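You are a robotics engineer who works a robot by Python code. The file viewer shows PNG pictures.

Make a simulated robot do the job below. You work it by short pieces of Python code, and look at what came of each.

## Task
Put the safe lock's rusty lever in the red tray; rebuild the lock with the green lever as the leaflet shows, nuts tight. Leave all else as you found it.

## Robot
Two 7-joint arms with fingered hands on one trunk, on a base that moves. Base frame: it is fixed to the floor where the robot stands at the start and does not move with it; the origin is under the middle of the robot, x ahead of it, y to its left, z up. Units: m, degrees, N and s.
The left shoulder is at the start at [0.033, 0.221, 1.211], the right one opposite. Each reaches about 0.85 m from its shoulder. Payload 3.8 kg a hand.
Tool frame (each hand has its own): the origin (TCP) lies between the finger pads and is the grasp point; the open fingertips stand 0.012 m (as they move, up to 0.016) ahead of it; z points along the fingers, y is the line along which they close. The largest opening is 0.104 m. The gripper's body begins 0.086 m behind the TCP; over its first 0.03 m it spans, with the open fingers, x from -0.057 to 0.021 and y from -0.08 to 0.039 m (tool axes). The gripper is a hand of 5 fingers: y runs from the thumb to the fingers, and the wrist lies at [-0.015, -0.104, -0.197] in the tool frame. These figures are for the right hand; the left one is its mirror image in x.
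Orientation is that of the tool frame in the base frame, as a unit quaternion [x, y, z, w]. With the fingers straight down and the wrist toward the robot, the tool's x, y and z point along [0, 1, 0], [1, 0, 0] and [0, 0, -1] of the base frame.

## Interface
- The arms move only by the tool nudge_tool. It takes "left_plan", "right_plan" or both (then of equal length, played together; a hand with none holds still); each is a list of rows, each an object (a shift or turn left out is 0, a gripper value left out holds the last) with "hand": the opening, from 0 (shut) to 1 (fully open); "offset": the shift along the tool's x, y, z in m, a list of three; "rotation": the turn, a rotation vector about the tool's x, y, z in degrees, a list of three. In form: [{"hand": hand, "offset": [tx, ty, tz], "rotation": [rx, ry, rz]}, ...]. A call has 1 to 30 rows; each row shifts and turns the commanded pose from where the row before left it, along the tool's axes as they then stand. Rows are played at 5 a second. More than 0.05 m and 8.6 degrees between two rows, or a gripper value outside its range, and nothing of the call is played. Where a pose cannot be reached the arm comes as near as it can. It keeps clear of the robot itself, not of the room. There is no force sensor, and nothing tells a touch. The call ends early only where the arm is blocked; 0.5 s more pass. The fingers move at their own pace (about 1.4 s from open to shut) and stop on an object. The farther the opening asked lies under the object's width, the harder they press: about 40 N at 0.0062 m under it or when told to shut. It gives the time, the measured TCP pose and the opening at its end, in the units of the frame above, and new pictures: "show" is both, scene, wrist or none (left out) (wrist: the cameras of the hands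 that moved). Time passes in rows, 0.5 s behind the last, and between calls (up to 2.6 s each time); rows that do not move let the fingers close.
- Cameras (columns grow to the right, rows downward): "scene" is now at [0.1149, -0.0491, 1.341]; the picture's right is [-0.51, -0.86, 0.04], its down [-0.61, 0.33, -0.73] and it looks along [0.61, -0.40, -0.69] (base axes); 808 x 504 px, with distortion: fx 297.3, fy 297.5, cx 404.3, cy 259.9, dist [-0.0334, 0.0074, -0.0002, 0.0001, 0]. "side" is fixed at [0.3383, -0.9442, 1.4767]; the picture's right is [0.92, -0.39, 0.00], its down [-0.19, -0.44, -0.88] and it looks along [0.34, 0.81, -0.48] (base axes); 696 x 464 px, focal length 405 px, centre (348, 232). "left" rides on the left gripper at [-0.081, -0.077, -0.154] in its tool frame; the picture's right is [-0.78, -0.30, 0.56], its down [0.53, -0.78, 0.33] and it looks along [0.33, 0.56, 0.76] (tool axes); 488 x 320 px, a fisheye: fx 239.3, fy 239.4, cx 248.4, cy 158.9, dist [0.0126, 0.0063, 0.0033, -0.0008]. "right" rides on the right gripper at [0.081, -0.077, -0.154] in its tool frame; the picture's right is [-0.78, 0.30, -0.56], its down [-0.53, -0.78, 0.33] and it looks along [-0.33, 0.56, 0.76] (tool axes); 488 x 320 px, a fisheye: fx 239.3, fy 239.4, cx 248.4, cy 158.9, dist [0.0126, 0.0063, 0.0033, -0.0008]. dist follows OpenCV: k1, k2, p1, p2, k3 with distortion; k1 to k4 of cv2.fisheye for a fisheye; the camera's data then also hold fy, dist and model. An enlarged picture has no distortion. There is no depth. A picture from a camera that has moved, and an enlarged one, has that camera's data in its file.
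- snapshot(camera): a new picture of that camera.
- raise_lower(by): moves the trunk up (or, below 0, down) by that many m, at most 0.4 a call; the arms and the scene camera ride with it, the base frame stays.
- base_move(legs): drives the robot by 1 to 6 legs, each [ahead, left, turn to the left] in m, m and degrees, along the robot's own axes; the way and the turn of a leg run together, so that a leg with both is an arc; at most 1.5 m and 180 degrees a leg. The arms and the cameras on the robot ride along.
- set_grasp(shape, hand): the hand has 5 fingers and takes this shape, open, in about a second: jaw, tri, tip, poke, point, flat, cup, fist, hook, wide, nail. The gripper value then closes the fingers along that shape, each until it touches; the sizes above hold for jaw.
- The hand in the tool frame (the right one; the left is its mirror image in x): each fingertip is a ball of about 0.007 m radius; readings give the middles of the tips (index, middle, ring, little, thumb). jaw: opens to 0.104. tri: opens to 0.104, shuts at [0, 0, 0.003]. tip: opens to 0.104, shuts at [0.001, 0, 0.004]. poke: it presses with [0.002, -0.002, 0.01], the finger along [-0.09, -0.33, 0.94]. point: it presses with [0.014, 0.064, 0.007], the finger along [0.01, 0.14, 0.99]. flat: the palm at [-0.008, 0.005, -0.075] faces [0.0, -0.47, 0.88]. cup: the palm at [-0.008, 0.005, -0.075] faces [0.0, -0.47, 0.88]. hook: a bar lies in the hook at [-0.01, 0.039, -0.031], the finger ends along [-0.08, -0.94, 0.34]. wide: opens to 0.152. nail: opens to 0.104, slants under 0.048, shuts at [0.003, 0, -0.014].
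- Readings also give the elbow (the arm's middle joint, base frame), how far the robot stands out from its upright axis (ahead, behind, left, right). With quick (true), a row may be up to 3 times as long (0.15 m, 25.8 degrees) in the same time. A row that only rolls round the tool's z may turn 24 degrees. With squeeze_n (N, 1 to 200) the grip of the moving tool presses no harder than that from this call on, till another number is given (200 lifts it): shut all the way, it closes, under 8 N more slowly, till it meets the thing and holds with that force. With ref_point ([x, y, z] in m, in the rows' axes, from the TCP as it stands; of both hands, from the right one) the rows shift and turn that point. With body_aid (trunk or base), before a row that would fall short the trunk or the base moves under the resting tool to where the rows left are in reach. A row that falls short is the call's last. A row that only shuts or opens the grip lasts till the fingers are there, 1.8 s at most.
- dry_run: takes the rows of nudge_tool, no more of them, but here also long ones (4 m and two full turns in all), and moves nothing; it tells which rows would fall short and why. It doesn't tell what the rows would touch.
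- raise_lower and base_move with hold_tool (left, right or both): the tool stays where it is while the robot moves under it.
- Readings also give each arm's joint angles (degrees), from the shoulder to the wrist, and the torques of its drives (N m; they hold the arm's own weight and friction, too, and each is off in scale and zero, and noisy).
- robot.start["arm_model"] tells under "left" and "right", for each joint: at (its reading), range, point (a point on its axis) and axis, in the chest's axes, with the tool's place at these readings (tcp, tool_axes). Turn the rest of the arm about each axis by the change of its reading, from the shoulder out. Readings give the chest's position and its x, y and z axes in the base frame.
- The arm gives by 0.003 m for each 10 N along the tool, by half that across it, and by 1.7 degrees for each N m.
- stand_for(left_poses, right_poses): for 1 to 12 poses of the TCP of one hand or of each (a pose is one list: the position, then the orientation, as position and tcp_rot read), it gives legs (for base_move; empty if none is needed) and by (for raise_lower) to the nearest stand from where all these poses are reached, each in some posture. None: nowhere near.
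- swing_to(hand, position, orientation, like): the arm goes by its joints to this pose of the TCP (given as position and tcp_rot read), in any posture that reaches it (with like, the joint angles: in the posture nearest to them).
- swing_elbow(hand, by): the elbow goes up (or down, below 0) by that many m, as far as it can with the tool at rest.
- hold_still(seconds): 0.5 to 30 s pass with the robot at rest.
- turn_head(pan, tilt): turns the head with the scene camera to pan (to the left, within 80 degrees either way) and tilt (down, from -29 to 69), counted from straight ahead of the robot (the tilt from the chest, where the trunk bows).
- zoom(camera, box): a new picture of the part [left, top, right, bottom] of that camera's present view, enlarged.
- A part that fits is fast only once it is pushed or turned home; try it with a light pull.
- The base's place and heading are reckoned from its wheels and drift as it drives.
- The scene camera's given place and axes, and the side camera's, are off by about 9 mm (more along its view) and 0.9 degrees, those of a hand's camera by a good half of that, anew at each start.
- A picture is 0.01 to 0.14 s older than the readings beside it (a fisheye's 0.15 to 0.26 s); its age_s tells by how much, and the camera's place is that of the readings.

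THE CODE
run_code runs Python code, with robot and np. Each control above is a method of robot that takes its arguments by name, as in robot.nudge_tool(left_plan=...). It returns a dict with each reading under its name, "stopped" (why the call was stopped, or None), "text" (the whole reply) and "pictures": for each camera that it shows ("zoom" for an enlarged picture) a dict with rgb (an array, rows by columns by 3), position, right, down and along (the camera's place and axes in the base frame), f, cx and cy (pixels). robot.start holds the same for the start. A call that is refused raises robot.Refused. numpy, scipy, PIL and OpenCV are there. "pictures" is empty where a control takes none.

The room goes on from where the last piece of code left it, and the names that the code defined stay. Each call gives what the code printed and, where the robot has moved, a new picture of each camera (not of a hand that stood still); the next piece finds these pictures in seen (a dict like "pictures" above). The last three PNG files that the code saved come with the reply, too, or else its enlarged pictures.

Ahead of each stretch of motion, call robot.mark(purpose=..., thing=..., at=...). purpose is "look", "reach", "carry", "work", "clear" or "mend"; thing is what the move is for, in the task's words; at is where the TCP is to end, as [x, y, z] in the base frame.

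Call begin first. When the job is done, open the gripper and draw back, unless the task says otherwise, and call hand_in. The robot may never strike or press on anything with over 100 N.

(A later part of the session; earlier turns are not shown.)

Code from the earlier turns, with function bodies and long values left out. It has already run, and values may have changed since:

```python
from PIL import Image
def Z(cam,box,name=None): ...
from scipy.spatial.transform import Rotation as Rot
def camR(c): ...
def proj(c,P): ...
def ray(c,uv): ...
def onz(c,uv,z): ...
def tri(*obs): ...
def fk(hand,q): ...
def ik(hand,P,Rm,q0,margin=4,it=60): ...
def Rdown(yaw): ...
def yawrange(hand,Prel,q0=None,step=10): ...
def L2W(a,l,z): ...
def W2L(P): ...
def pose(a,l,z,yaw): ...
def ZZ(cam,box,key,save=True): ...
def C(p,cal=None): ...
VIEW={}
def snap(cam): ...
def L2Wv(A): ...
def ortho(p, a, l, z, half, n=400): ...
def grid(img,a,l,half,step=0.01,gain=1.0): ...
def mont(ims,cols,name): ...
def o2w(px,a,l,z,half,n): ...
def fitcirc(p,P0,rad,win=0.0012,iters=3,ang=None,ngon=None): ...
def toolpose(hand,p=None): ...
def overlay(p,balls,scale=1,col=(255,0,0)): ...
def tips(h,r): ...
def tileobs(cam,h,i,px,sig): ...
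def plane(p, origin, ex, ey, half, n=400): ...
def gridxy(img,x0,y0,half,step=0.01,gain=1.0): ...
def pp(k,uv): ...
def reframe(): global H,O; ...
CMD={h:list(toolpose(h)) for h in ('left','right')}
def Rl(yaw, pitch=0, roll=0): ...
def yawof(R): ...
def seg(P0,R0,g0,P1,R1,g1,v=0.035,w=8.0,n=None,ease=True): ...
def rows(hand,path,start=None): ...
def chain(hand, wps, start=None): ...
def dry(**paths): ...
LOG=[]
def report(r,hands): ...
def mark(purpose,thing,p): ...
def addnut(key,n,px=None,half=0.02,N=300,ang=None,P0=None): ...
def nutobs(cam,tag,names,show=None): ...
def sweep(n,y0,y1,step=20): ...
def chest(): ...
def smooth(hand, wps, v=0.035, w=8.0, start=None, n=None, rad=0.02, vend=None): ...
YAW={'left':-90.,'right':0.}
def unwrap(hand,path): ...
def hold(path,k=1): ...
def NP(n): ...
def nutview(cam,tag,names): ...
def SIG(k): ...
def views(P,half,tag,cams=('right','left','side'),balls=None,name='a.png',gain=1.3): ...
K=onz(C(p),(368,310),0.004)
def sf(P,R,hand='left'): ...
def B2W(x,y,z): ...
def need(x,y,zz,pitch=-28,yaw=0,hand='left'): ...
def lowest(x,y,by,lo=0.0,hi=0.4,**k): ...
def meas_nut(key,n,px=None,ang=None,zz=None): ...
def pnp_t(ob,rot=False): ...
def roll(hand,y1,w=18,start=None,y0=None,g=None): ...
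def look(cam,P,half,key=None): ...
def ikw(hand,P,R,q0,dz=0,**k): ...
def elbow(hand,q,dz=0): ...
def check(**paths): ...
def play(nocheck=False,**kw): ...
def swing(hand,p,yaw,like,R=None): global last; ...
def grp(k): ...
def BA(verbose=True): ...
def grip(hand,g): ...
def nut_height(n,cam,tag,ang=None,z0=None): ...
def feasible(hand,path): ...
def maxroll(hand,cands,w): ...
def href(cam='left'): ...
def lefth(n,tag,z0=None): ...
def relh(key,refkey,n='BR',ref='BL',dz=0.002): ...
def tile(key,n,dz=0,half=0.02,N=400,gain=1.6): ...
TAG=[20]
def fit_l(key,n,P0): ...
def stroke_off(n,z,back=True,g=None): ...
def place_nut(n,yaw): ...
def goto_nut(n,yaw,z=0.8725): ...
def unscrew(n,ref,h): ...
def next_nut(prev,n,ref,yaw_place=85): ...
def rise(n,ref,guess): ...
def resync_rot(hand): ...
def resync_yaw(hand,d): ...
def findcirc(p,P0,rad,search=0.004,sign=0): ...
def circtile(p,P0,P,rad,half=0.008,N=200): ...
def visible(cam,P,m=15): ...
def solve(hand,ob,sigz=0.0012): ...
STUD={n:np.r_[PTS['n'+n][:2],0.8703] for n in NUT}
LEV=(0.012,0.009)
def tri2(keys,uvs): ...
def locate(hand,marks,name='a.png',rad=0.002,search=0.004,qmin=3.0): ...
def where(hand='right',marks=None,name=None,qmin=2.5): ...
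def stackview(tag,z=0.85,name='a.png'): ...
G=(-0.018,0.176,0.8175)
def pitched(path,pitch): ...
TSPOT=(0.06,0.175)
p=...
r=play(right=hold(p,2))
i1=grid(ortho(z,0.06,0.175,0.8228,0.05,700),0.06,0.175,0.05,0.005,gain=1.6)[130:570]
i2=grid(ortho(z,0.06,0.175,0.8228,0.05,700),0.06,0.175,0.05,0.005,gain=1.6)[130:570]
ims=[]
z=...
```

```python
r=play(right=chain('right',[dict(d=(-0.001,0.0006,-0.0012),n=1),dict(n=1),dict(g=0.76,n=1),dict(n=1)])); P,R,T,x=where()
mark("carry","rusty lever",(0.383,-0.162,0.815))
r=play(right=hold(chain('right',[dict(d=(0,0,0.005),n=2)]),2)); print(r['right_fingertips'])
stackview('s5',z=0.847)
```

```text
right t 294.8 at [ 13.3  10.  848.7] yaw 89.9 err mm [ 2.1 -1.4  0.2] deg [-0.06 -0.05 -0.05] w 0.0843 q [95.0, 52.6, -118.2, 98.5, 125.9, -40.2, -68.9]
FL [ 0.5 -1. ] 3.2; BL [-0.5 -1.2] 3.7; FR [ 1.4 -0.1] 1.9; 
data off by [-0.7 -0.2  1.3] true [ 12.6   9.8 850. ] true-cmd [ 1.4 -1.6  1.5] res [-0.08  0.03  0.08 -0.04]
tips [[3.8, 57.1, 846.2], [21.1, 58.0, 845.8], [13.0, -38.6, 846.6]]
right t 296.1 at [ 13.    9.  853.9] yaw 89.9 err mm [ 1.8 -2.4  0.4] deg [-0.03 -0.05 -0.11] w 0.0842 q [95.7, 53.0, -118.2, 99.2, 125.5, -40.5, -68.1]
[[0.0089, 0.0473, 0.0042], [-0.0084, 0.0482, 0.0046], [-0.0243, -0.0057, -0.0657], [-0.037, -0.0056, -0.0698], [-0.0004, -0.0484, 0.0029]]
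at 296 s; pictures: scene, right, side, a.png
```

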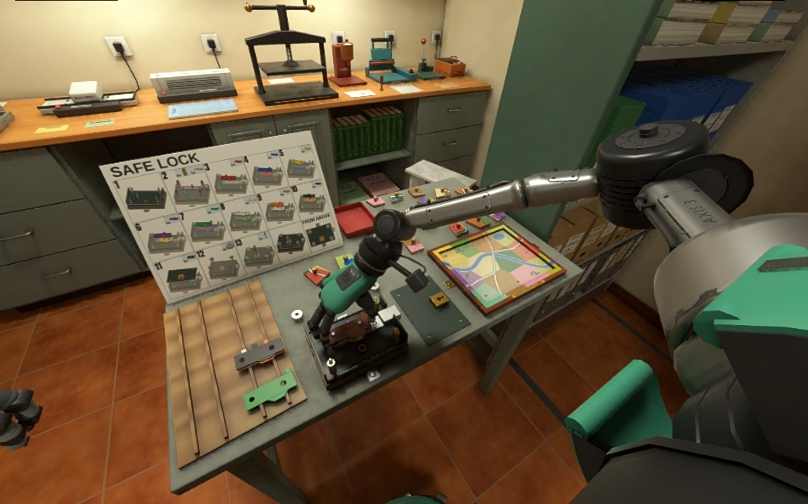

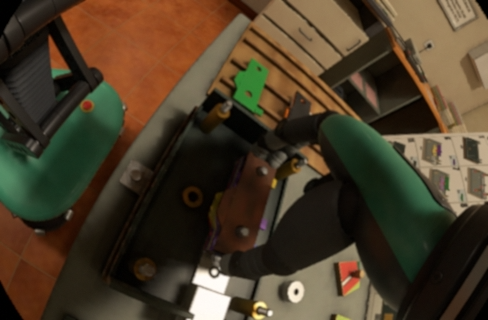

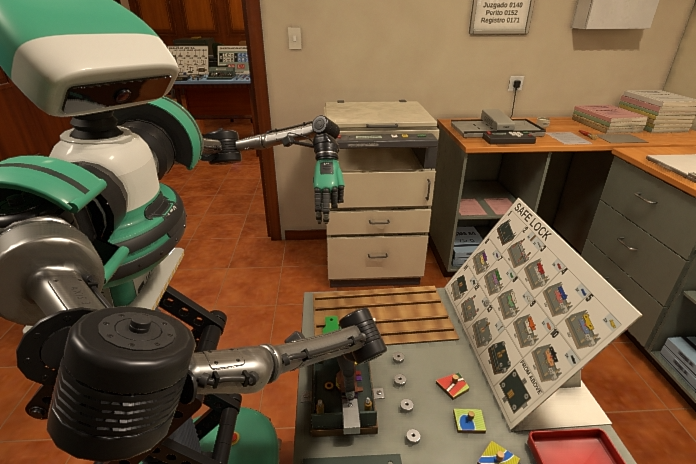

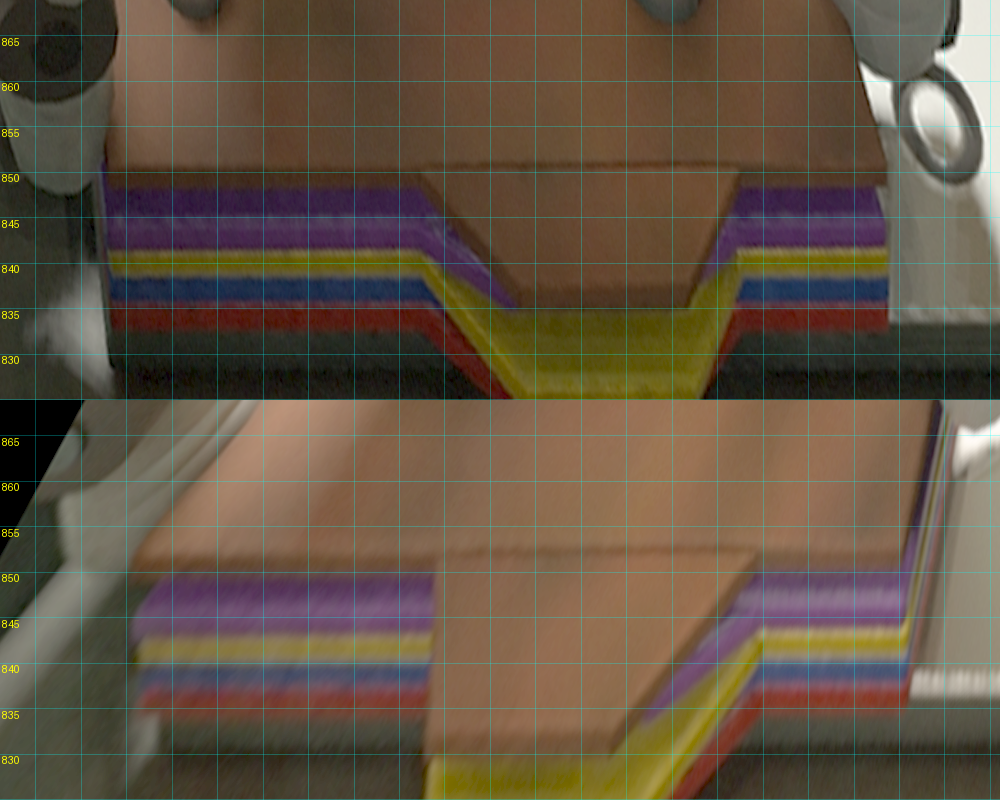

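```python
a0,l0,z0=W2L(CMD['right'][0])
p=pitched(smooth('right',[((a0,l0,0.866),90,None,0.005),((a0,l0,0.893),90,None,0.015),((0.06,-0.03,0.90),70,None,0.025),((0.21,-0.165,0.89),0,None,0.025)],w=7),0.6)
r=play(right=p); print(r['right_fingertips'],r['right_elbow'])
for pitch in (0.6,6,12):
    print(pitch,robot.dry_run(right_plan=rows('right',[(L2W(0.383,-0.163,0.87),Rl(0,pitch),0.76),(L2W(0.383,-0.163,0.818),Rl(0,pitch),0.76)]))['text'].split('\nright fing')[0])
```

```text
right t 300.4 at [ 210.9 -168.3  890.3] yaw -0.0 err mm [ 0.9 -3.3  0.3] deg [ 0.03  0.07 -0.02] w 0.0838 q [100.6, 49.7, -121.2, 77.3, 73.2, -33.3, 43.2]
[[0.0089, 0.0473, 0.0042], [-0.0089, 0.0479, 0.0038], [-0.025, -0.0037, -0.0664], [-0.037, -0.0056, -0.0698], [-0.0015, -0.0496, 0.0026]] [0.2717, -0.6441, 1.2168]
0.6 right hand would fall short: row 1, 2 (row 1: the arm is stretched; short by 0.071 m and 0.0 degrees; the last pose is in reach with the trunk moved by -0.15 m; with body_aid the robot looks for a place from which the rows are in reach)
6 right hand would fall short: row 1, 2 (row 1: the arm is stretched; short by 0.061 m and 2.0 degrees; the last pose is in reach with the trunk moved by -0.25 m; with body_aid the robot looks for a place from which the rows are in reach)
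12 right hand would fall short: row 1, 2 (row 1: the arm is stretched; short by 0.048 m and 3.0 degrees; the last pose is in reach with the trunk moved by -0.2 m; with body_aid the robot looks for a place from which the rows are in reach)
at 300 s; pictures: scene, right, side
```

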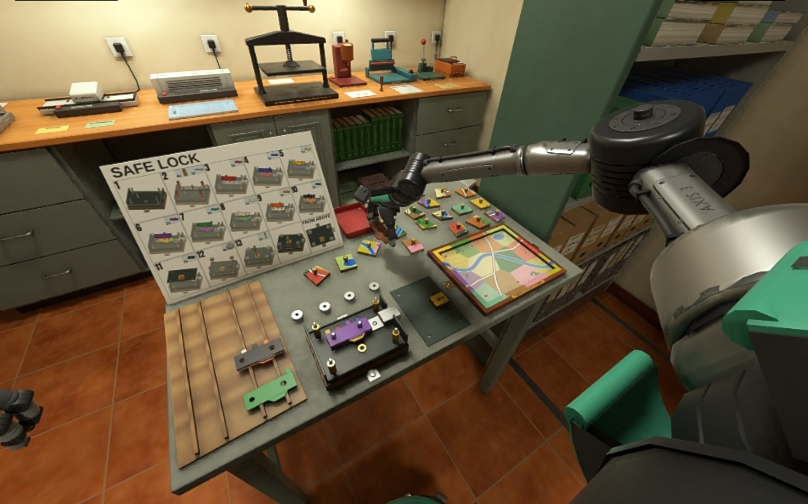

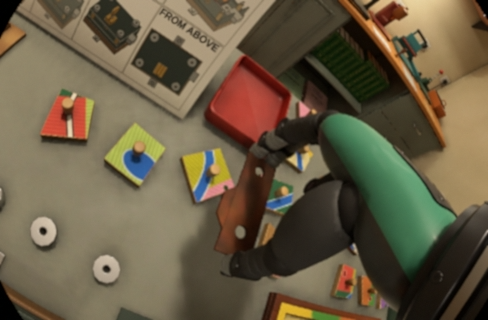

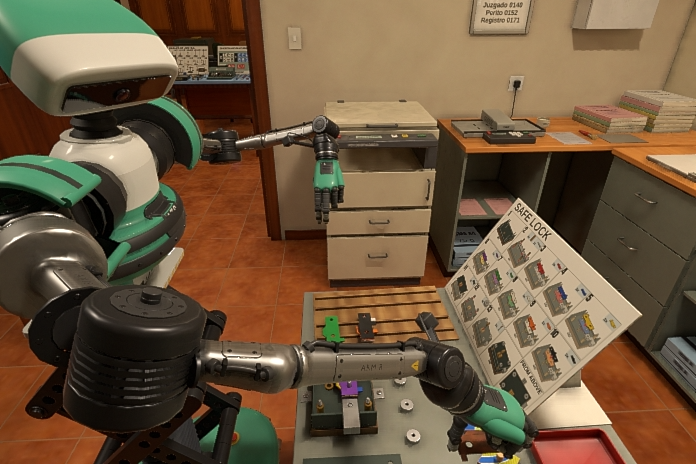

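```python
snap('left');snap('side')
print('lift joint',tri((C(VIEW['left']),(338,18)),(C(VIEW['side']),(213,319)))[0], W2L(tri((C(VIEW['left']),(338,18)),(C(VIEW['side']),(213,319)))[0]))
r=robot.raise_lower(by=-0.16,hold_tool="both"); last=r; LOG.append(r['text']); report(r,['left','right'])
print([x for x in r['text'].split('\n') if x.startswith(('trunk','chest','stands','right_elbow','right hand','left hand'))], r['right_fingertips'])
for pitch in (0.6,5,10):
    print(pitch,robot.dry_run(right_plan=rows('right',[(L2W(0.383,-0.163,0.87),Rl(0,pitch),0.76),(L2W(0.383,-0.163,0.818),Rl(0,pitch),0.76)]))['text'].split('\nright fing')[0])
```

```text
lift joint [ 0.3364 -0.2143  0.8753] [-0.2626  0.1465  0.8753]
left t 303.4 at [-33.4 419.7 989.1] yaw -89.6 err mm [-0.1  0.3 -0.9] deg [ 0.24 -0.01  0.26] w 0.0516 q [59.3, 69.7, -7.6, 114.8, 121.9, -104.5, -40.9]
right t 303.4 at [ 211.6 -167.2  890.7] yaw -0.0 err mm [ 1.6 -2.2  0.7] deg [-0.02 -0.01 -0.01] w 0.0841 q [131.7, 64.8, -113.1, 97.7, 78.6, -57.3, 37.6]
['right_elbow: [0.2466, -0.6839, 1.0847]', 'trunk travel left (down, up): [-0.125, 0.331]', 'stands out: [0.706, 0.373, 0.569, 0.545]', 'chest position: [0.2329, -0.1783, 1.0449]', 'chest axes: [[0.9064, -0.3166, -0.2796], [0.3298, 0.9441, 0.0], [0.264, -0.0922, 0.9601]]'] [[0.0089, 0.0473, 0.0042], [-0.0078, 0.0488, 0.0042], [-0.025, -0.0037, -0.0664], [-0.037, -0.0056, -0.0698], [-0.0019, -0.0494, 0.0035]]
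0.6 every row is in reach
5 every row is in reach
10 every row is in reach
at 303 s; pictures: scene, side
```

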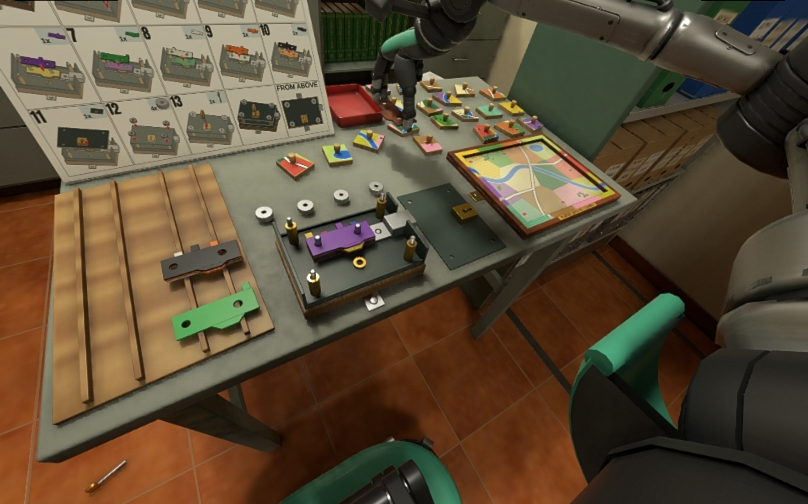

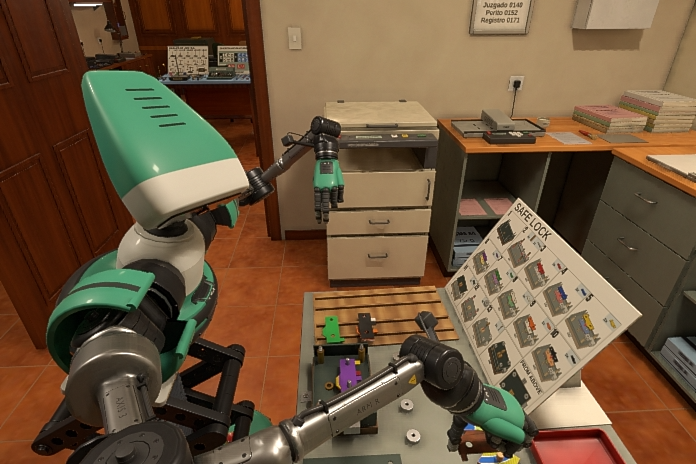

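```python
TR=(0.3815,-0.160)
p=pitched(smooth('right',[((0.34,-0.162,0.885),0,None,0.025),((*TR,0.87),0,None,0.02),((*TR,0.842),0,None,0.012)]),0.6)
r=play(right=hold(p,2)); print(r['right_fingertips'])
for c in ('right','scene','side'): snap(c)
P,R=toolpose('right'); T=P+np.array(r['right_fingertips'])[[0,1,4]]@R.T; print([np.round(W2L(t)*1000) for t in T])
z=look('right',L2W(*TR,0.826),0.1,'tray2'); i1=grid(ortho(z,0.383,-0.162,0.826,0.085,600),0.383,-0.162,0.085,0.01,gain=1.4)
z=look('scene',L2W(*TR,0.83),0.1); mont([i1,z['rgb']],2,'a.png')
z=look('scene',K,0.07,'floor4'); Image.fromarray(z['rgb']).save('b.png')
```

```text
right t 306.4 at [ 381.  -162.4  841.2] yaw 0.0 err mm [-0.5 -2.4 -0.8] deg [0.03 0.11 0.02] w 0.0838 q [110.7, 25.0, -102.8, 29.2, 98.5, -50.5, 4.9]
[[0.0087, 0.0468, 0.003], [-0.0094, 0.0481, 0.0042], [-0.025, -0.0037, -0.0664], [-0.037, -0.0056, -0.0698], [-0.0013, -0.0491, 0.0027]]
[array([ 428., -154.,  839.]), array([ 429., -172.,  837.]), array([ 332., -164.,  838.])]
at 306 s; pictures: scene, right, side, a.png, b.png
```

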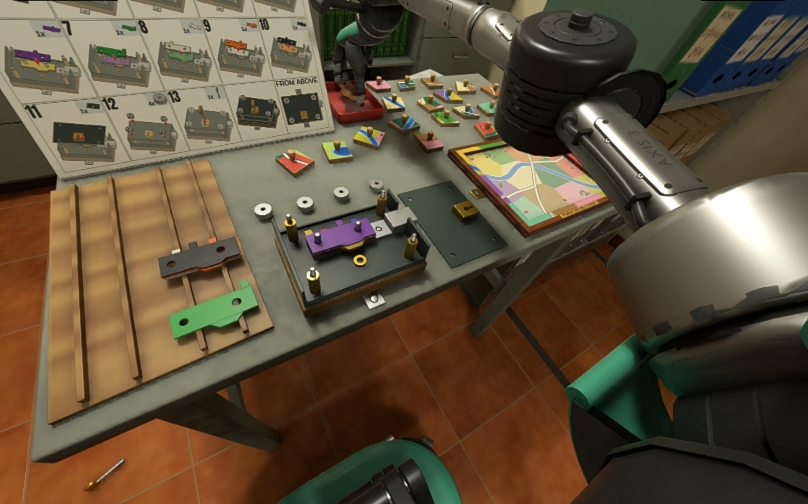

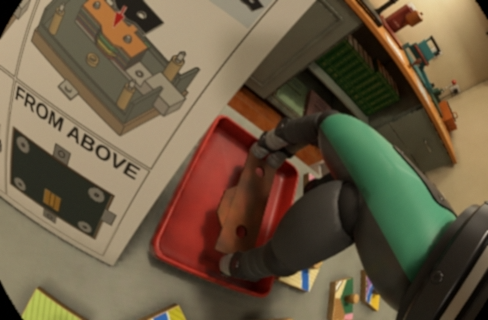

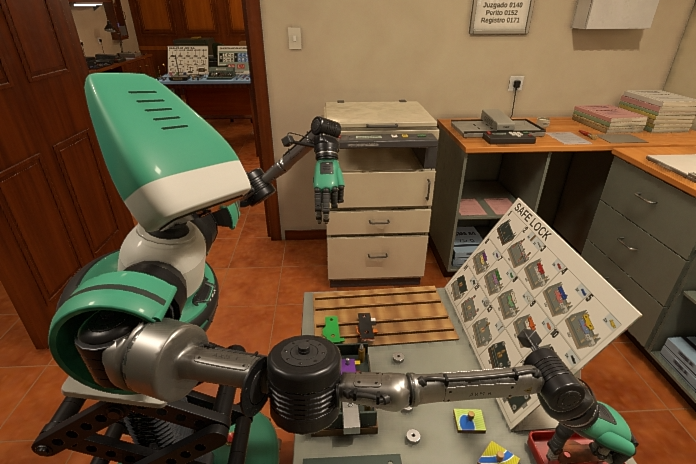

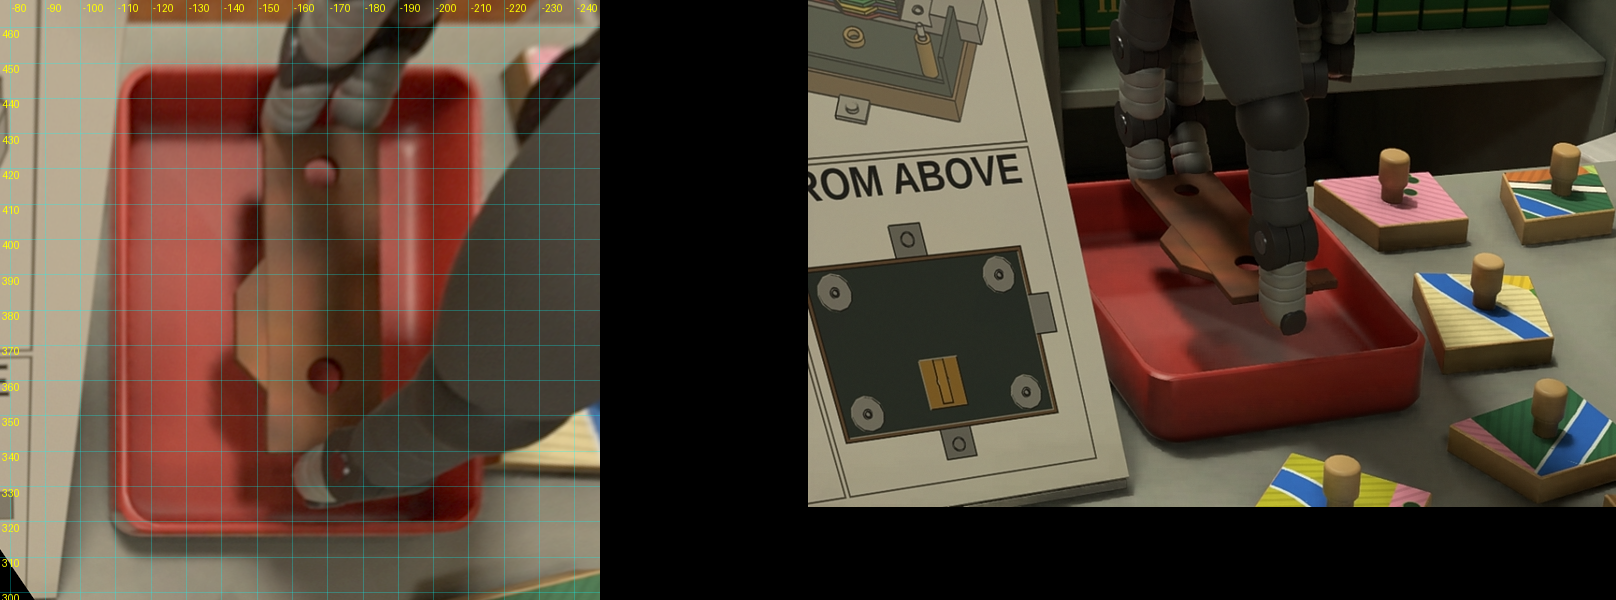

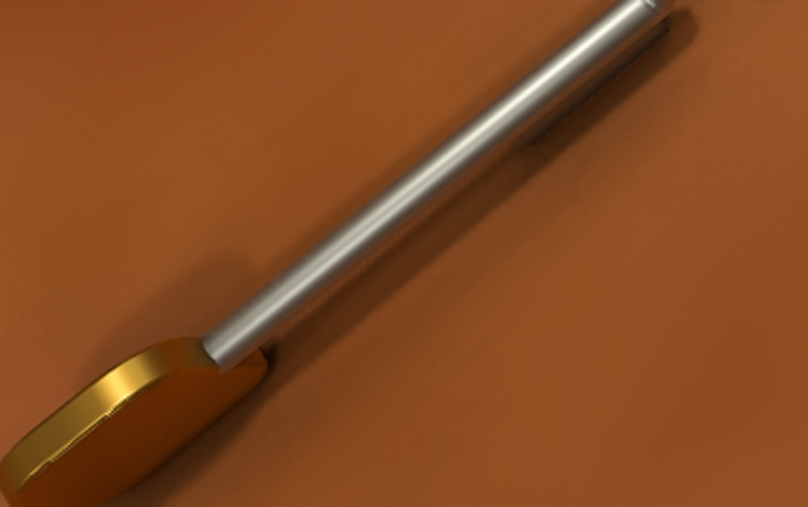

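```python
p=pitched(smooth('right',[((0.383,-0.160,0.8175),0,None,0.007)]),0.6)
r=play(right=p+[(p[-1][0],p[-1][1],0.86)]); print(r['right_fingertips'])
mark("clear","rusty lever",(0.21,-0.15,0.90))
p=pitched(smooth('right',[((0.383,-0.160,0.845),0,None,0.01),((0.375,-0.160,0.88),0,None,0.02),((0.21,-0.15,0.905),5,0.9,0.035)]),0.6)
r=play(right=p)
snap('scene'); z=look('scene',L2W(*TR,0.81),0.09); Image.fromarray(z['rgb']).save('a.png')
print([(round(zz,2),need(0.17,0.31,zz)) for zz in np.arange(0.02,0.22,0.01)])
```

```text
right t 308.8 at [ 383.5 -163.3  816.1] yaw -0.0 err mm [ 0.5 -3.3 -1.4] deg [-0.1  -0.02 -0.04] w 0.0865 q [107.5, 23.1, -101.3, 25.1, 98.7, -48.7, 2.5]
[[0.0085, 0.05, 0.0038], [-0.0094, 0.0503, 0.004], [-0.025, -0.0037, -0.0664], [-0.037, -0.0056, -0.0698], [-0.0004, -0.051, 0.0029]]
right t 312.2 at [ 212.8 -152.5  902.8] yaw 4.7 err mm [ 2.8 -2.5 -2.2] deg [ 0.15  0.11 -0.28] w 0.0929 q [131.2, 63.5, -110.7, 96.4, 82.3, -57.5, 32.0]
[(np.float64(0.02), -9), (np.float64(0.03), -9), (np.float64(0.04), -9), (np.float64(0.05), -9), (np.float64(0.06), -9), (np.float64(0.07), -0.1), (np.float64(0.08), -0.1), (np.float64(0.09), -0.1), (np.float64(0.1), -0.1), (np.float64(0.11), -0.1), (np.float64(0.12), -0.1), (np.float64(0.13), -0.1), (np.float64(0.14), -0.1), (np.float64(0.15), -0.1), (np.float64(0.16), -0.1), (np.float64(0.17), -0.1), (np.float64(0.18), -0.05), (np.float64(0.19), -0.05), (np.float64(0.2), 0.0), (np.float64(0.21), 0.0)]
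at 312 s; pictures: scene, right, side, a.png
```

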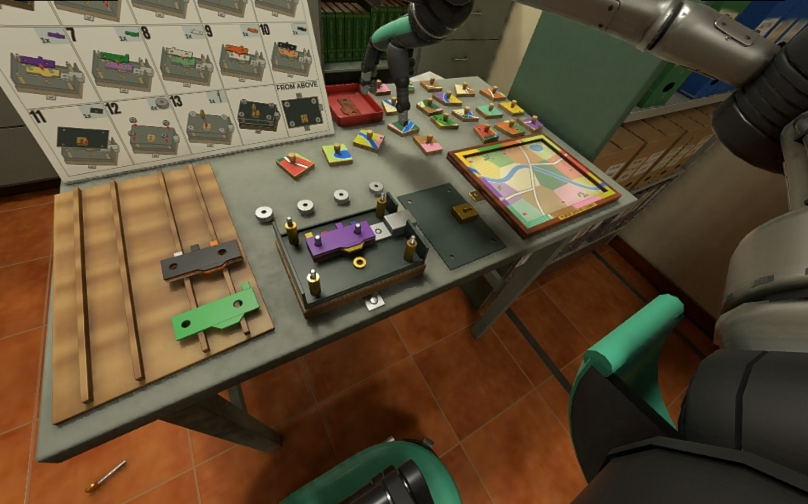

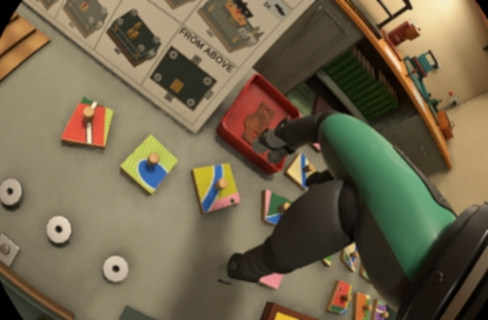

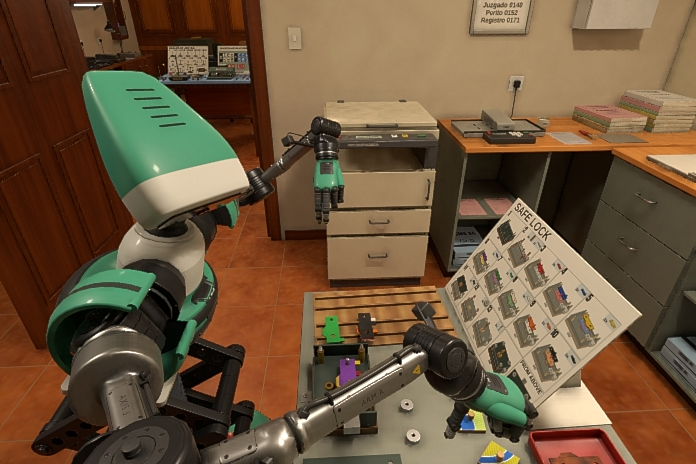

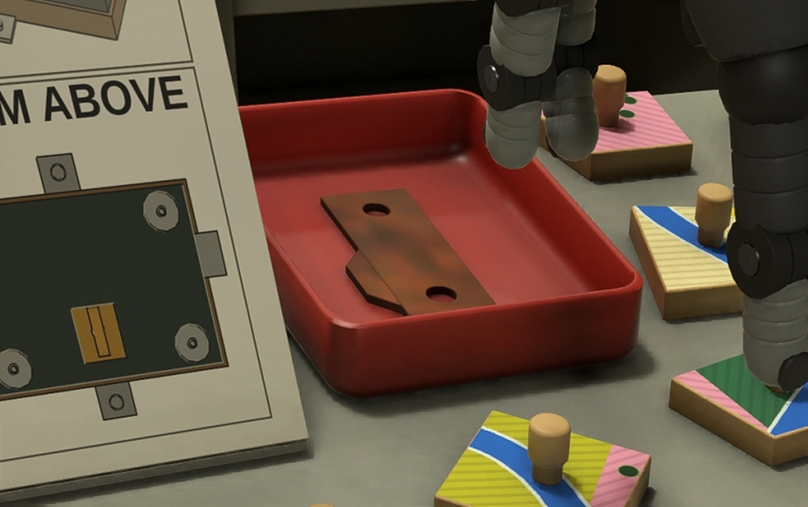

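```python
snap('scene')
def lever_pose(cam,X1,X2,key,r1=0.0047,r2=0.0051,search=0.004):
    out=[];ims=[]
    for X0,rad in ((X1,r1),(X2,r2)):
        p=look(cam,X0,0.015); P,q=findcirc(p,X0,rad,search); out.append(P); ims.append(circtile(p,X0,P,rad,half=0.01))
    A,B=W2L(out[0]),W2L(out[1]); u=(A-B)[:2]; d=np.linalg.norm(u); u/=d
    c=A[:2]-u*0.031; yaw=np.degrees(np.arctan2(u[1],u[0])); print(key,'holes',np.round(A*1000,1),np.round(B*1000,1),'span',round(d*1000,2),'centre',np.round(c*1000,1),'yaw',round(yaw,2))
    return c,yaw,ims
mark("reach","green lever",(-0.0163,0.1713,0.8195))
r=robot.raise_lower(by=0.16,hold_tool="both"); last=r; LOG.append(r['text']); report(r,['left','right']); print(r['chest position'])
snap('scene')
cg,yg,ims=lever_pose('scene',L2W(-0.0177,0.2023,0.8168),L2W(-0.0153,0.1484,0.8168),'green')
ct,yt,im2=lever_pose('scene',L2W(0.061,0.2033,0.8228),L2W(0.062,0.1494,0.8228),'triple')
PIN={}
for n,X in (('P1',L2W(0.012,0.040,0.8575)),('P2',L2W(0.012,-0.014,0.8575))):
    ob=[]
    for c in ('scene','side'):
        snap(c); p=look(c,X,0.012); P,q=findcirc(p,X,0.0024,0.003); ob.append((C(p),proj(C(p),P)[0])); ims.append(circtile(p,X,P,0.0024)); print(n,c,np.round(W2L(P)*1000,1),round(q,1))
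    PIN[n],e=tri(*ob); print(np.round(W2L(PIN[n])*1000,2),e*1000)
mont(ims+im2,4,'a.png')
```

```text
left t 315.2 at [-32.4 419.4 988.8] yaw -89.6 err mm [ 0.9  0.  -1.2] deg [0.17 0.08 0.23] w 0.0516 q [26.9, 65.5, -14.5, 109.6, 104.3, -88.9, -60.5]
right t 315.2 at [ 212.3 -151.1  901.9] yaw 4.8 err mm [ 2.3 -1.1 -3.1] deg [ 0.2   0.06 -0.24] w 0.0929 q [102.0, 49.2, -121.0, 77.4, 78.6, -32.8, 35.5]
[0.1788, -0.1585, 1.2151]
green holes [-17.5 202.4 816.8] [-15.  148.4 816.8] span 54.06 centre [-16.1 171.4] yaw 92.65
triple holes [ 61.1 203.3 822.8] [ 61.8 149.3 822.8] span 54.01 centre [ 61.5 172.3] yaw 90.8
P1 scene [ 11.9  40.  857.5] 3.5
P1 side [ 10.2  42.  857.5] 1.1
[ 10.27  40.23 859.6 ] [0.218 0.218]
P2 scene [ 11.8 -13.7 857.5] 3.4
P2 side [ 12.4 -14.7 857.5] 2.4
[ 12.45 -13.92 856.58] [0.0071 0.0071]
at 315 s; pictures: scene, side, a.png
```

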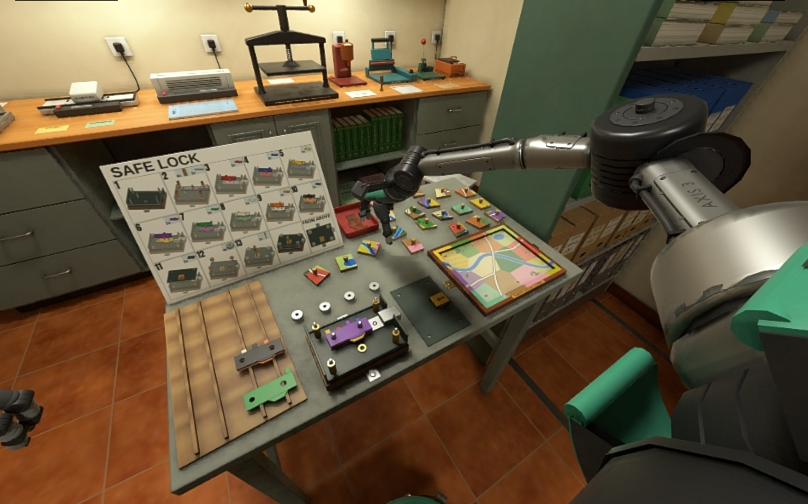

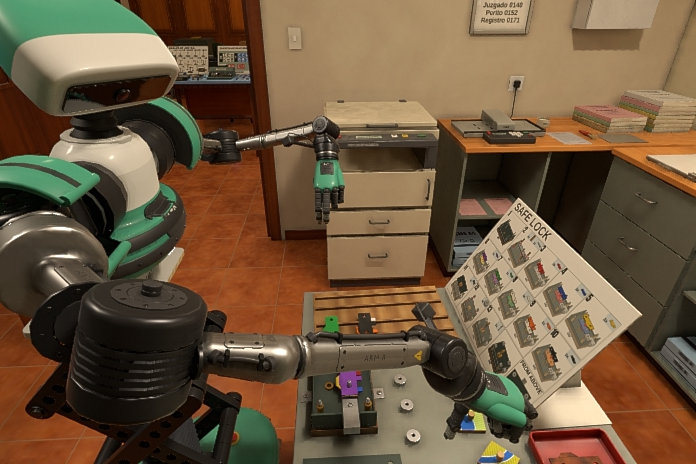

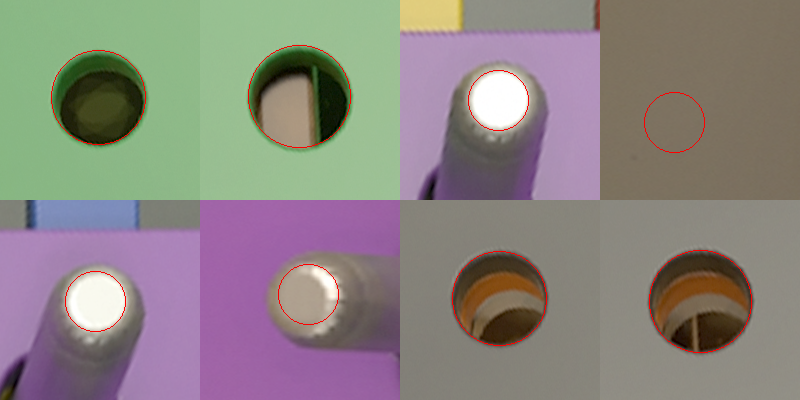

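```python
PIN={'P1':L2W(0.012,0.040,0.8572),'P2':L2W(0.012,-0.014,0.8572)}
def locate(hand,marks,name='a.png',rad=0.002,search=0.004,qmin=3.0):
    TAG[0]+=1; snap(hand); ob=[];ims=[]
    for n,X in marks.items():
        rr=rad
        if isinstance(X,tuple): X,rr=X
        if not visible(hand,X): continue
        k=f'{hand}{TAG[0]}_{n}'; p=look(hand,X,0.012+rr,k); P,q=findcirc(p,X,rr,search); ims.append(circtile(p,X,P,rr,half=0.006+rr)); print(n,np.round((W2L(P)-W2L(X))*1000,1)[:2],round(q,1),end='; ')
        if q>qmin: ob.append((k,X,proj(C(p),P)[0]))
    print()
    if name: mont(ims,len(ims),name)
    return ob
GH={'g1':(L2W(-0.0175,0.2024,0.8168),0.0047),'g2':(L2W(-0.015,0.1484,0.8168),0.0051),'t1':(L2W(0.0611,0.2033,0.8228),0.0047),'t2':(L2W(0.0618,0.1493,0.8228),0.0051)}
gx=(cg[0]-0.001,cg[1]+0.002)
p=pitched(smooth('right',[((0.10,0.05,0.91),60,0.9),((gx[0]+0.01,gx[1]-0.01,0.895),90,0.9),((*gx,0.87),92.65,None),((*gx,0.834),92.65,None,0.014)]),0.6)
r=play(right=hold(p,2)); P,R,T,x=where(marks={**GH,'FL':STUD['FL']},name='a.png',qmin=2.2)
```

```text
right t 319.1 at [-12.3 171.8 832.5] yaw 92.3 err mm [ 4.7 -1.7 -1.5] deg [ 0.01 -0.06 -0.3 ] w 0.0929 q [86.6, 31.4, -110.1, 96.5, 105.4, -34.4, -40.9]
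g1 [ 1.1 -1.5] 2.4; g2 [ 1.  -1.3] 2.9; t1 [3.4 2.2] 1.1; t2 [ 0.8 -1.7] 2.4; 
data off by [-1.1  1.4  0.2] true [-13.4 173.2 832.8] true-cmd [ 3.7 -0.3 -1.2] res [-0.08  0.   -0.03  0.14  0.11 -0.16]
tips [[-24.9, 225.7, 829.7], [-7.1, 226.3, 829.4], [-11.9, 118.6, 829.0]]
at 319 s; pictures: scene, right, side, a.png
```

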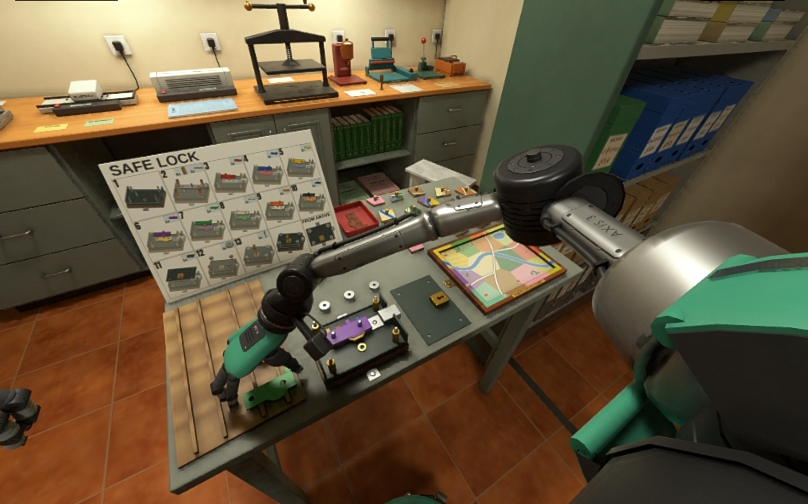

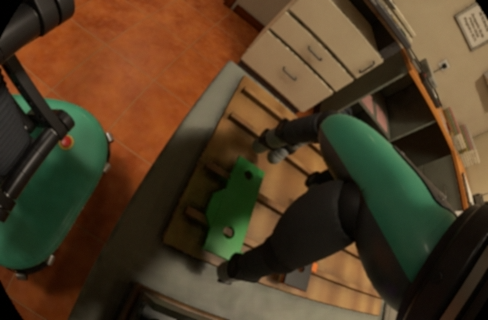

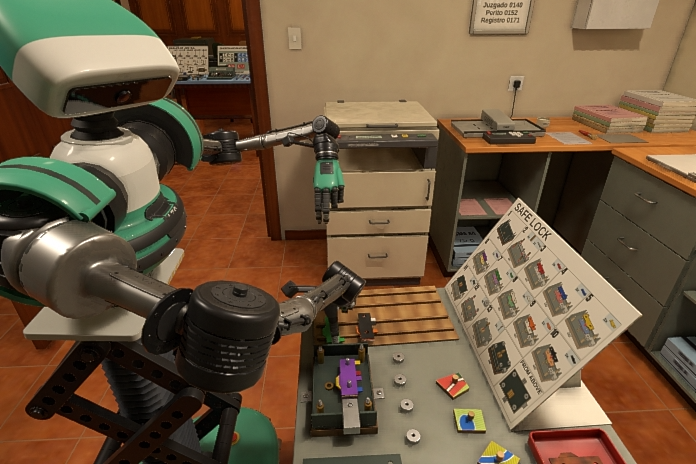

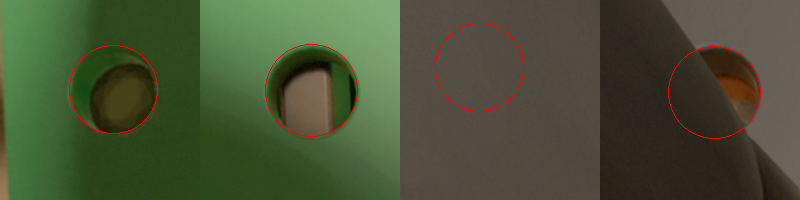

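```python
def resync(hand,P,R):
    CMD[hand]=[P.copy(),R.copy()]; YAW[hand]+=(yawof(R)-YAW[hand]+180)%360-180
resync('right',P,R)
r=play(right=chain('right',[dict(p=(cg[0],cg[1]+0.0007,0.8187),R=Rl(92.65,0.6),v=0.006),dict(n=1),dict(g=0.76,n=1),dict(n=1)])); print(r['right_fingertips'])
def inhand(hand,ztool,guess=((0,0.0303),(0,-0.0237)),rads=(0.0047,0.0051),search=0.004):
    # the two holes of a held lever, in the tool frame
    snap(hand); P,R=toolpose(hand); out=[];ims=[]
    for (gx_,gy_),rad in zip(guess,rads):
        X=P+R@np.array([gx_,gy_,ztool]); p=look(hand,X,0.015); Q,q=findcirc(p,X,rad,search); ims.append(circtile(p,X,Q,rad,half=0.01))
        d=Q-C(p)['position']; o=(C(p)['position']-P)@R; d=d@R; out.append(o+d*(ztool-o[2])/d[2])
    print('holes in hand',np.round(np.array(out)*1000,2).tolist(),'span',round(np.linalg.norm(out[0]-out[1])*1000,2)); return np.array(out),ims
h0,i0=inhand('right',0.002)
mark("carry","green lever",(*LEV,0.8495))
a0,l0,z0=W2L(CMD['right'][0])
p=pitched(smooth('right',[((a0,l0,0.835),None,None,0.008),((a0,l0-0.005,0.895),None,None,0.025),((0.012,0.0097,0.897),90,None,0.025),((0.012,0.0097,0.868),90,None,0.01)]),0.6)
r=play(right=hold(p,2)); print(r['right_fingertips'])
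P,R,T,x=where(name=None); h1,i1=inhand('right',0.002)
print('holes now',[np.round(W2L(P+R@h)*1000,2) for h in h1]); mont(i0+i1,4,'a.png')
snap('scene'); z=look('scene',L2W(0.012,0.009,0.86),0.055); Image.fromarray((255*(z['rgb']/255.)**0.7).astype(np.uint8)).save('b.png')
```

```text
right t 321.5 at [-14.6 170.1 817.8] yaw 92.9 err mm [ 1.5 -2.  -0.9] deg [-0.02 -0.18  0.27] w 0.0838 q [84.7, 31.2, -110.2, 95.5, 104.9, -33.7, -42.4]
[[0.0081, 0.0478, 0.0043], [-0.0089, 0.0487, 0.0041], [-0.0243, -0.0067, -0.0612], [-0.0358, -0.008, -0.0673], [0.0003, -0.0484, 0.0034]]
holes in hand [[-0.39, 31.22, 2.0], [-0.44, -22.73, 2.0]] span 53.95
right t 325.2 at [ 10.9   8.5 868.8] yaw 90.4 err mm [-1.1 -1.2  0.8] deg [-0.04  0.46  0.38] w 0.0843 q [86.9, 55.8, -105.0, 99.9, 117.3, -47.2, -63.3]
[[0.0094, 0.0475, 0.0035], [-0.0098, 0.0484, 0.004], [-0.0256, -0.0041, -0.0648], [-0.036, -0.0067, -0.0695], [0.0003, -0.0484, 0.0034]]
FL [-0.3  0.2] 3.5; BL [-0.4 -0.1] 3.7; FR [-0.3 -0.4] 1.9; 
data off by [ 0.4  0.  -0.1] true [ 11.2   8.5 868.7] true-cmd [-0.8 -1.2  0.7] res [-0.06  0.11  0.06 -0.1 ]
tips [[1.5, 56.0, 865.6], [20.7, 57.0, 865.0], [11.2, -39.8, 864.9]]
holes in hand [[-0.0, 30.6, 2.0], [-0.7, -23.15, 2.0]] span 53.76
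holes now [array([ 11.02,  39.14, 866.92]), array([ 12.07, -14.6 , 866.52])]
at 325 s; pictures: scene, right, side, a.png, b.png
```

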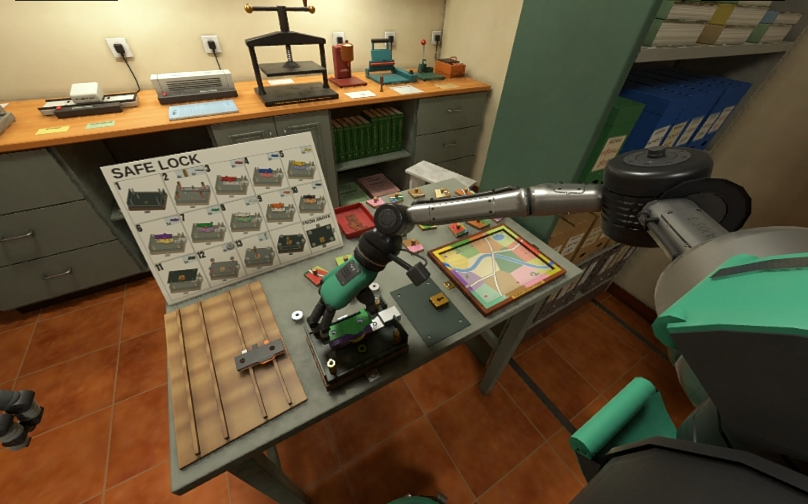

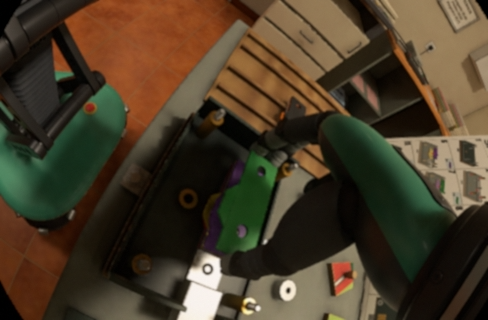

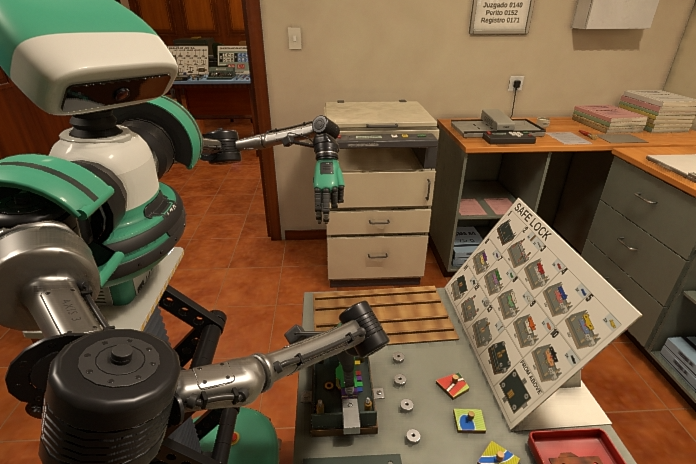

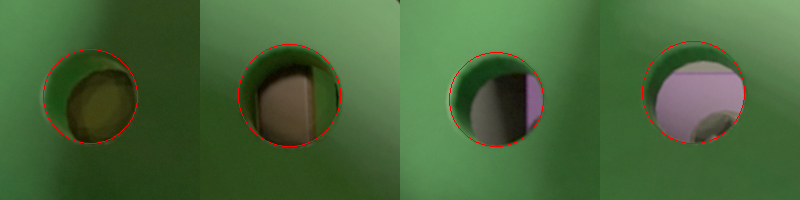

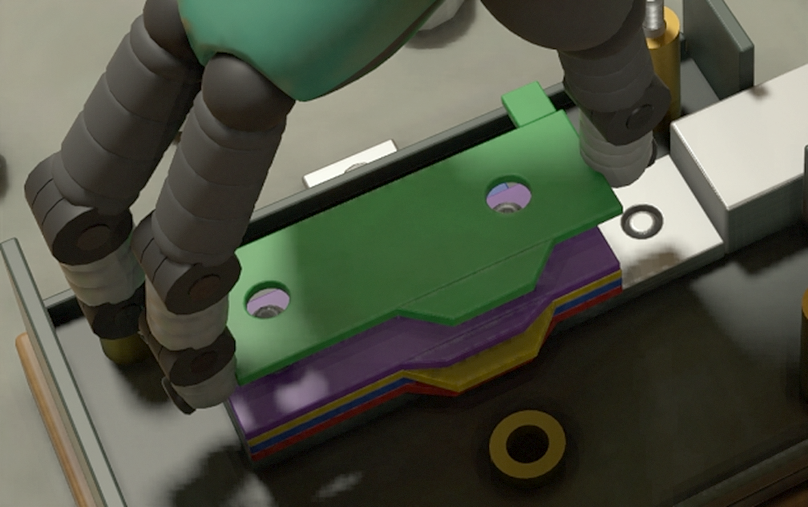

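```python
import inspect
print(PIN,GH)
views(L2W(0.012,0.009,0.86),0.06,'gr0',cams=('right','left','scene','side'),gain=1.5)
print(last['text'])
```

```text
{'P1': array([ 0.5597, -0.4064,  0.8572]), 'P2': array([ 0.5416, -0.4573,  0.8572])} {'g1': (array([ 0.5861, -0.2435,  0.8168]), 0.0047), 'g2': (array([ 0.5704, -0.2952,  0.8168]), 0.0051), 't1': (array([ 0.6605, -0.2689,  0.8228]), 0.0047), 't2': (array([ 0.6431, -0.32  ,  0.8228]), 0.0051)}
time: 325.2
left_position: [0.6447, -0.0346, 0.988]
left_tcp_rot: [0.986, -0.166, -0.001, -0.001]
left_gripper_width: 0.0516
left_shape: tri
left_fingertips: [[-0.0087, 0.0327, 0.0041], [0.0084, 0.0329, 0.004], [0.0251, -0.007, -0.0554], [0.0363, -0.0079, -0.0618], [0.0, -0.0334, 0.0029]]
left_joint angles: [26.7, 65.5, -14.5, 109.6, 104.3, -88.8, -60.6]
left_joint torques: [8.31, 7.07, 9.97, 2.79, 0.95, 0.28, -0.01]
left_elbow: [0.4478, 0.2619, 1.1076]
right_position: [0.5486, -0.4361, 0.867]
right_tcp_rot: [0.166, 0.986, 0.004, -0.003]
right_gripper_width: 0.0843
right_shape: tri
right_fingertips: [[0.0094, 0.0475, 0.0035], [-0.0098, 0.0484, 0.004], [-0.0256, -0.0041, -0.0648], [-0.036, -0.0067, -0.0695], [0.0003, -0.0484, 0.0034]]
right_joint angles: [86.9, 55.8, -105.0, 99.9, 117.3, -47.2, -63.3]
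right_joint torques: [9.2, 0.78, 7.53, 0.92, 0.68, 0.53, 0.16]
right_elbow: [0.2436, -0.6533, 1.1802]
right joints allow a turn about the tool's z of: [30.0, -140.0]
trunk travel left (down, up): [-0.285, 0.171]
robot x, y, heading: [0.184, -0.1602, -19.4]
stands out: [0.5, 0.373, 0.56, 0.519]
chest position: [0.1776, -0.1578, 1.2152]
chest axes: [[0.9412, -0.3288, -0.0771], [0.3298, 0.9441, 0.0], [0.0728, -0.0254, 0.997]]
head pan, tilt: [-31.0, 39.6]
at 325 s; pictures: a.png
```

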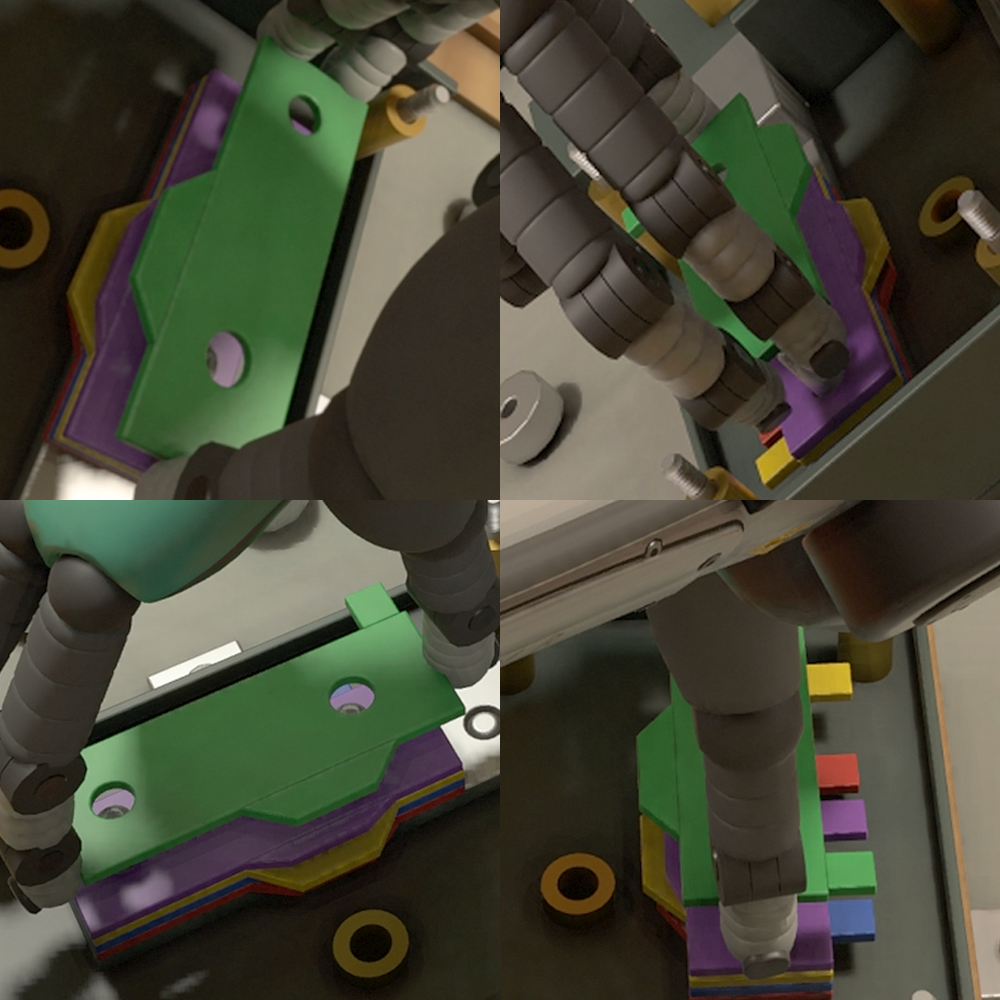

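```python
from PIL import Image
Image.fromarray(snap('scene')['rgb'] if isinstance(snap('scene'),dict) else VIEW['scene']['rgb']).resize((1616,1008)).save('s.png')
snap('side'); Image.fromarray(VIEW['side']['rgb']).resize((1392,928)).save('d.png')
c,y,ims=lever_pose('scene',L2W(0.011,0.0391,0.8667),L2W(0.0121,-0.0146,0.8667),'green')
mont(ims,2,'a.png')
print(W2L(CMD['right'][0]))
```

```text
green holes [ 10.1  39.8 866.7] [  8.2 -13.4 866.7] span 53.24 centre [9.  8.8] yaw 87.9
[0.012  0.0097 0.868 ]
at 325 s; pictures: s.png, d.png, a.png
```

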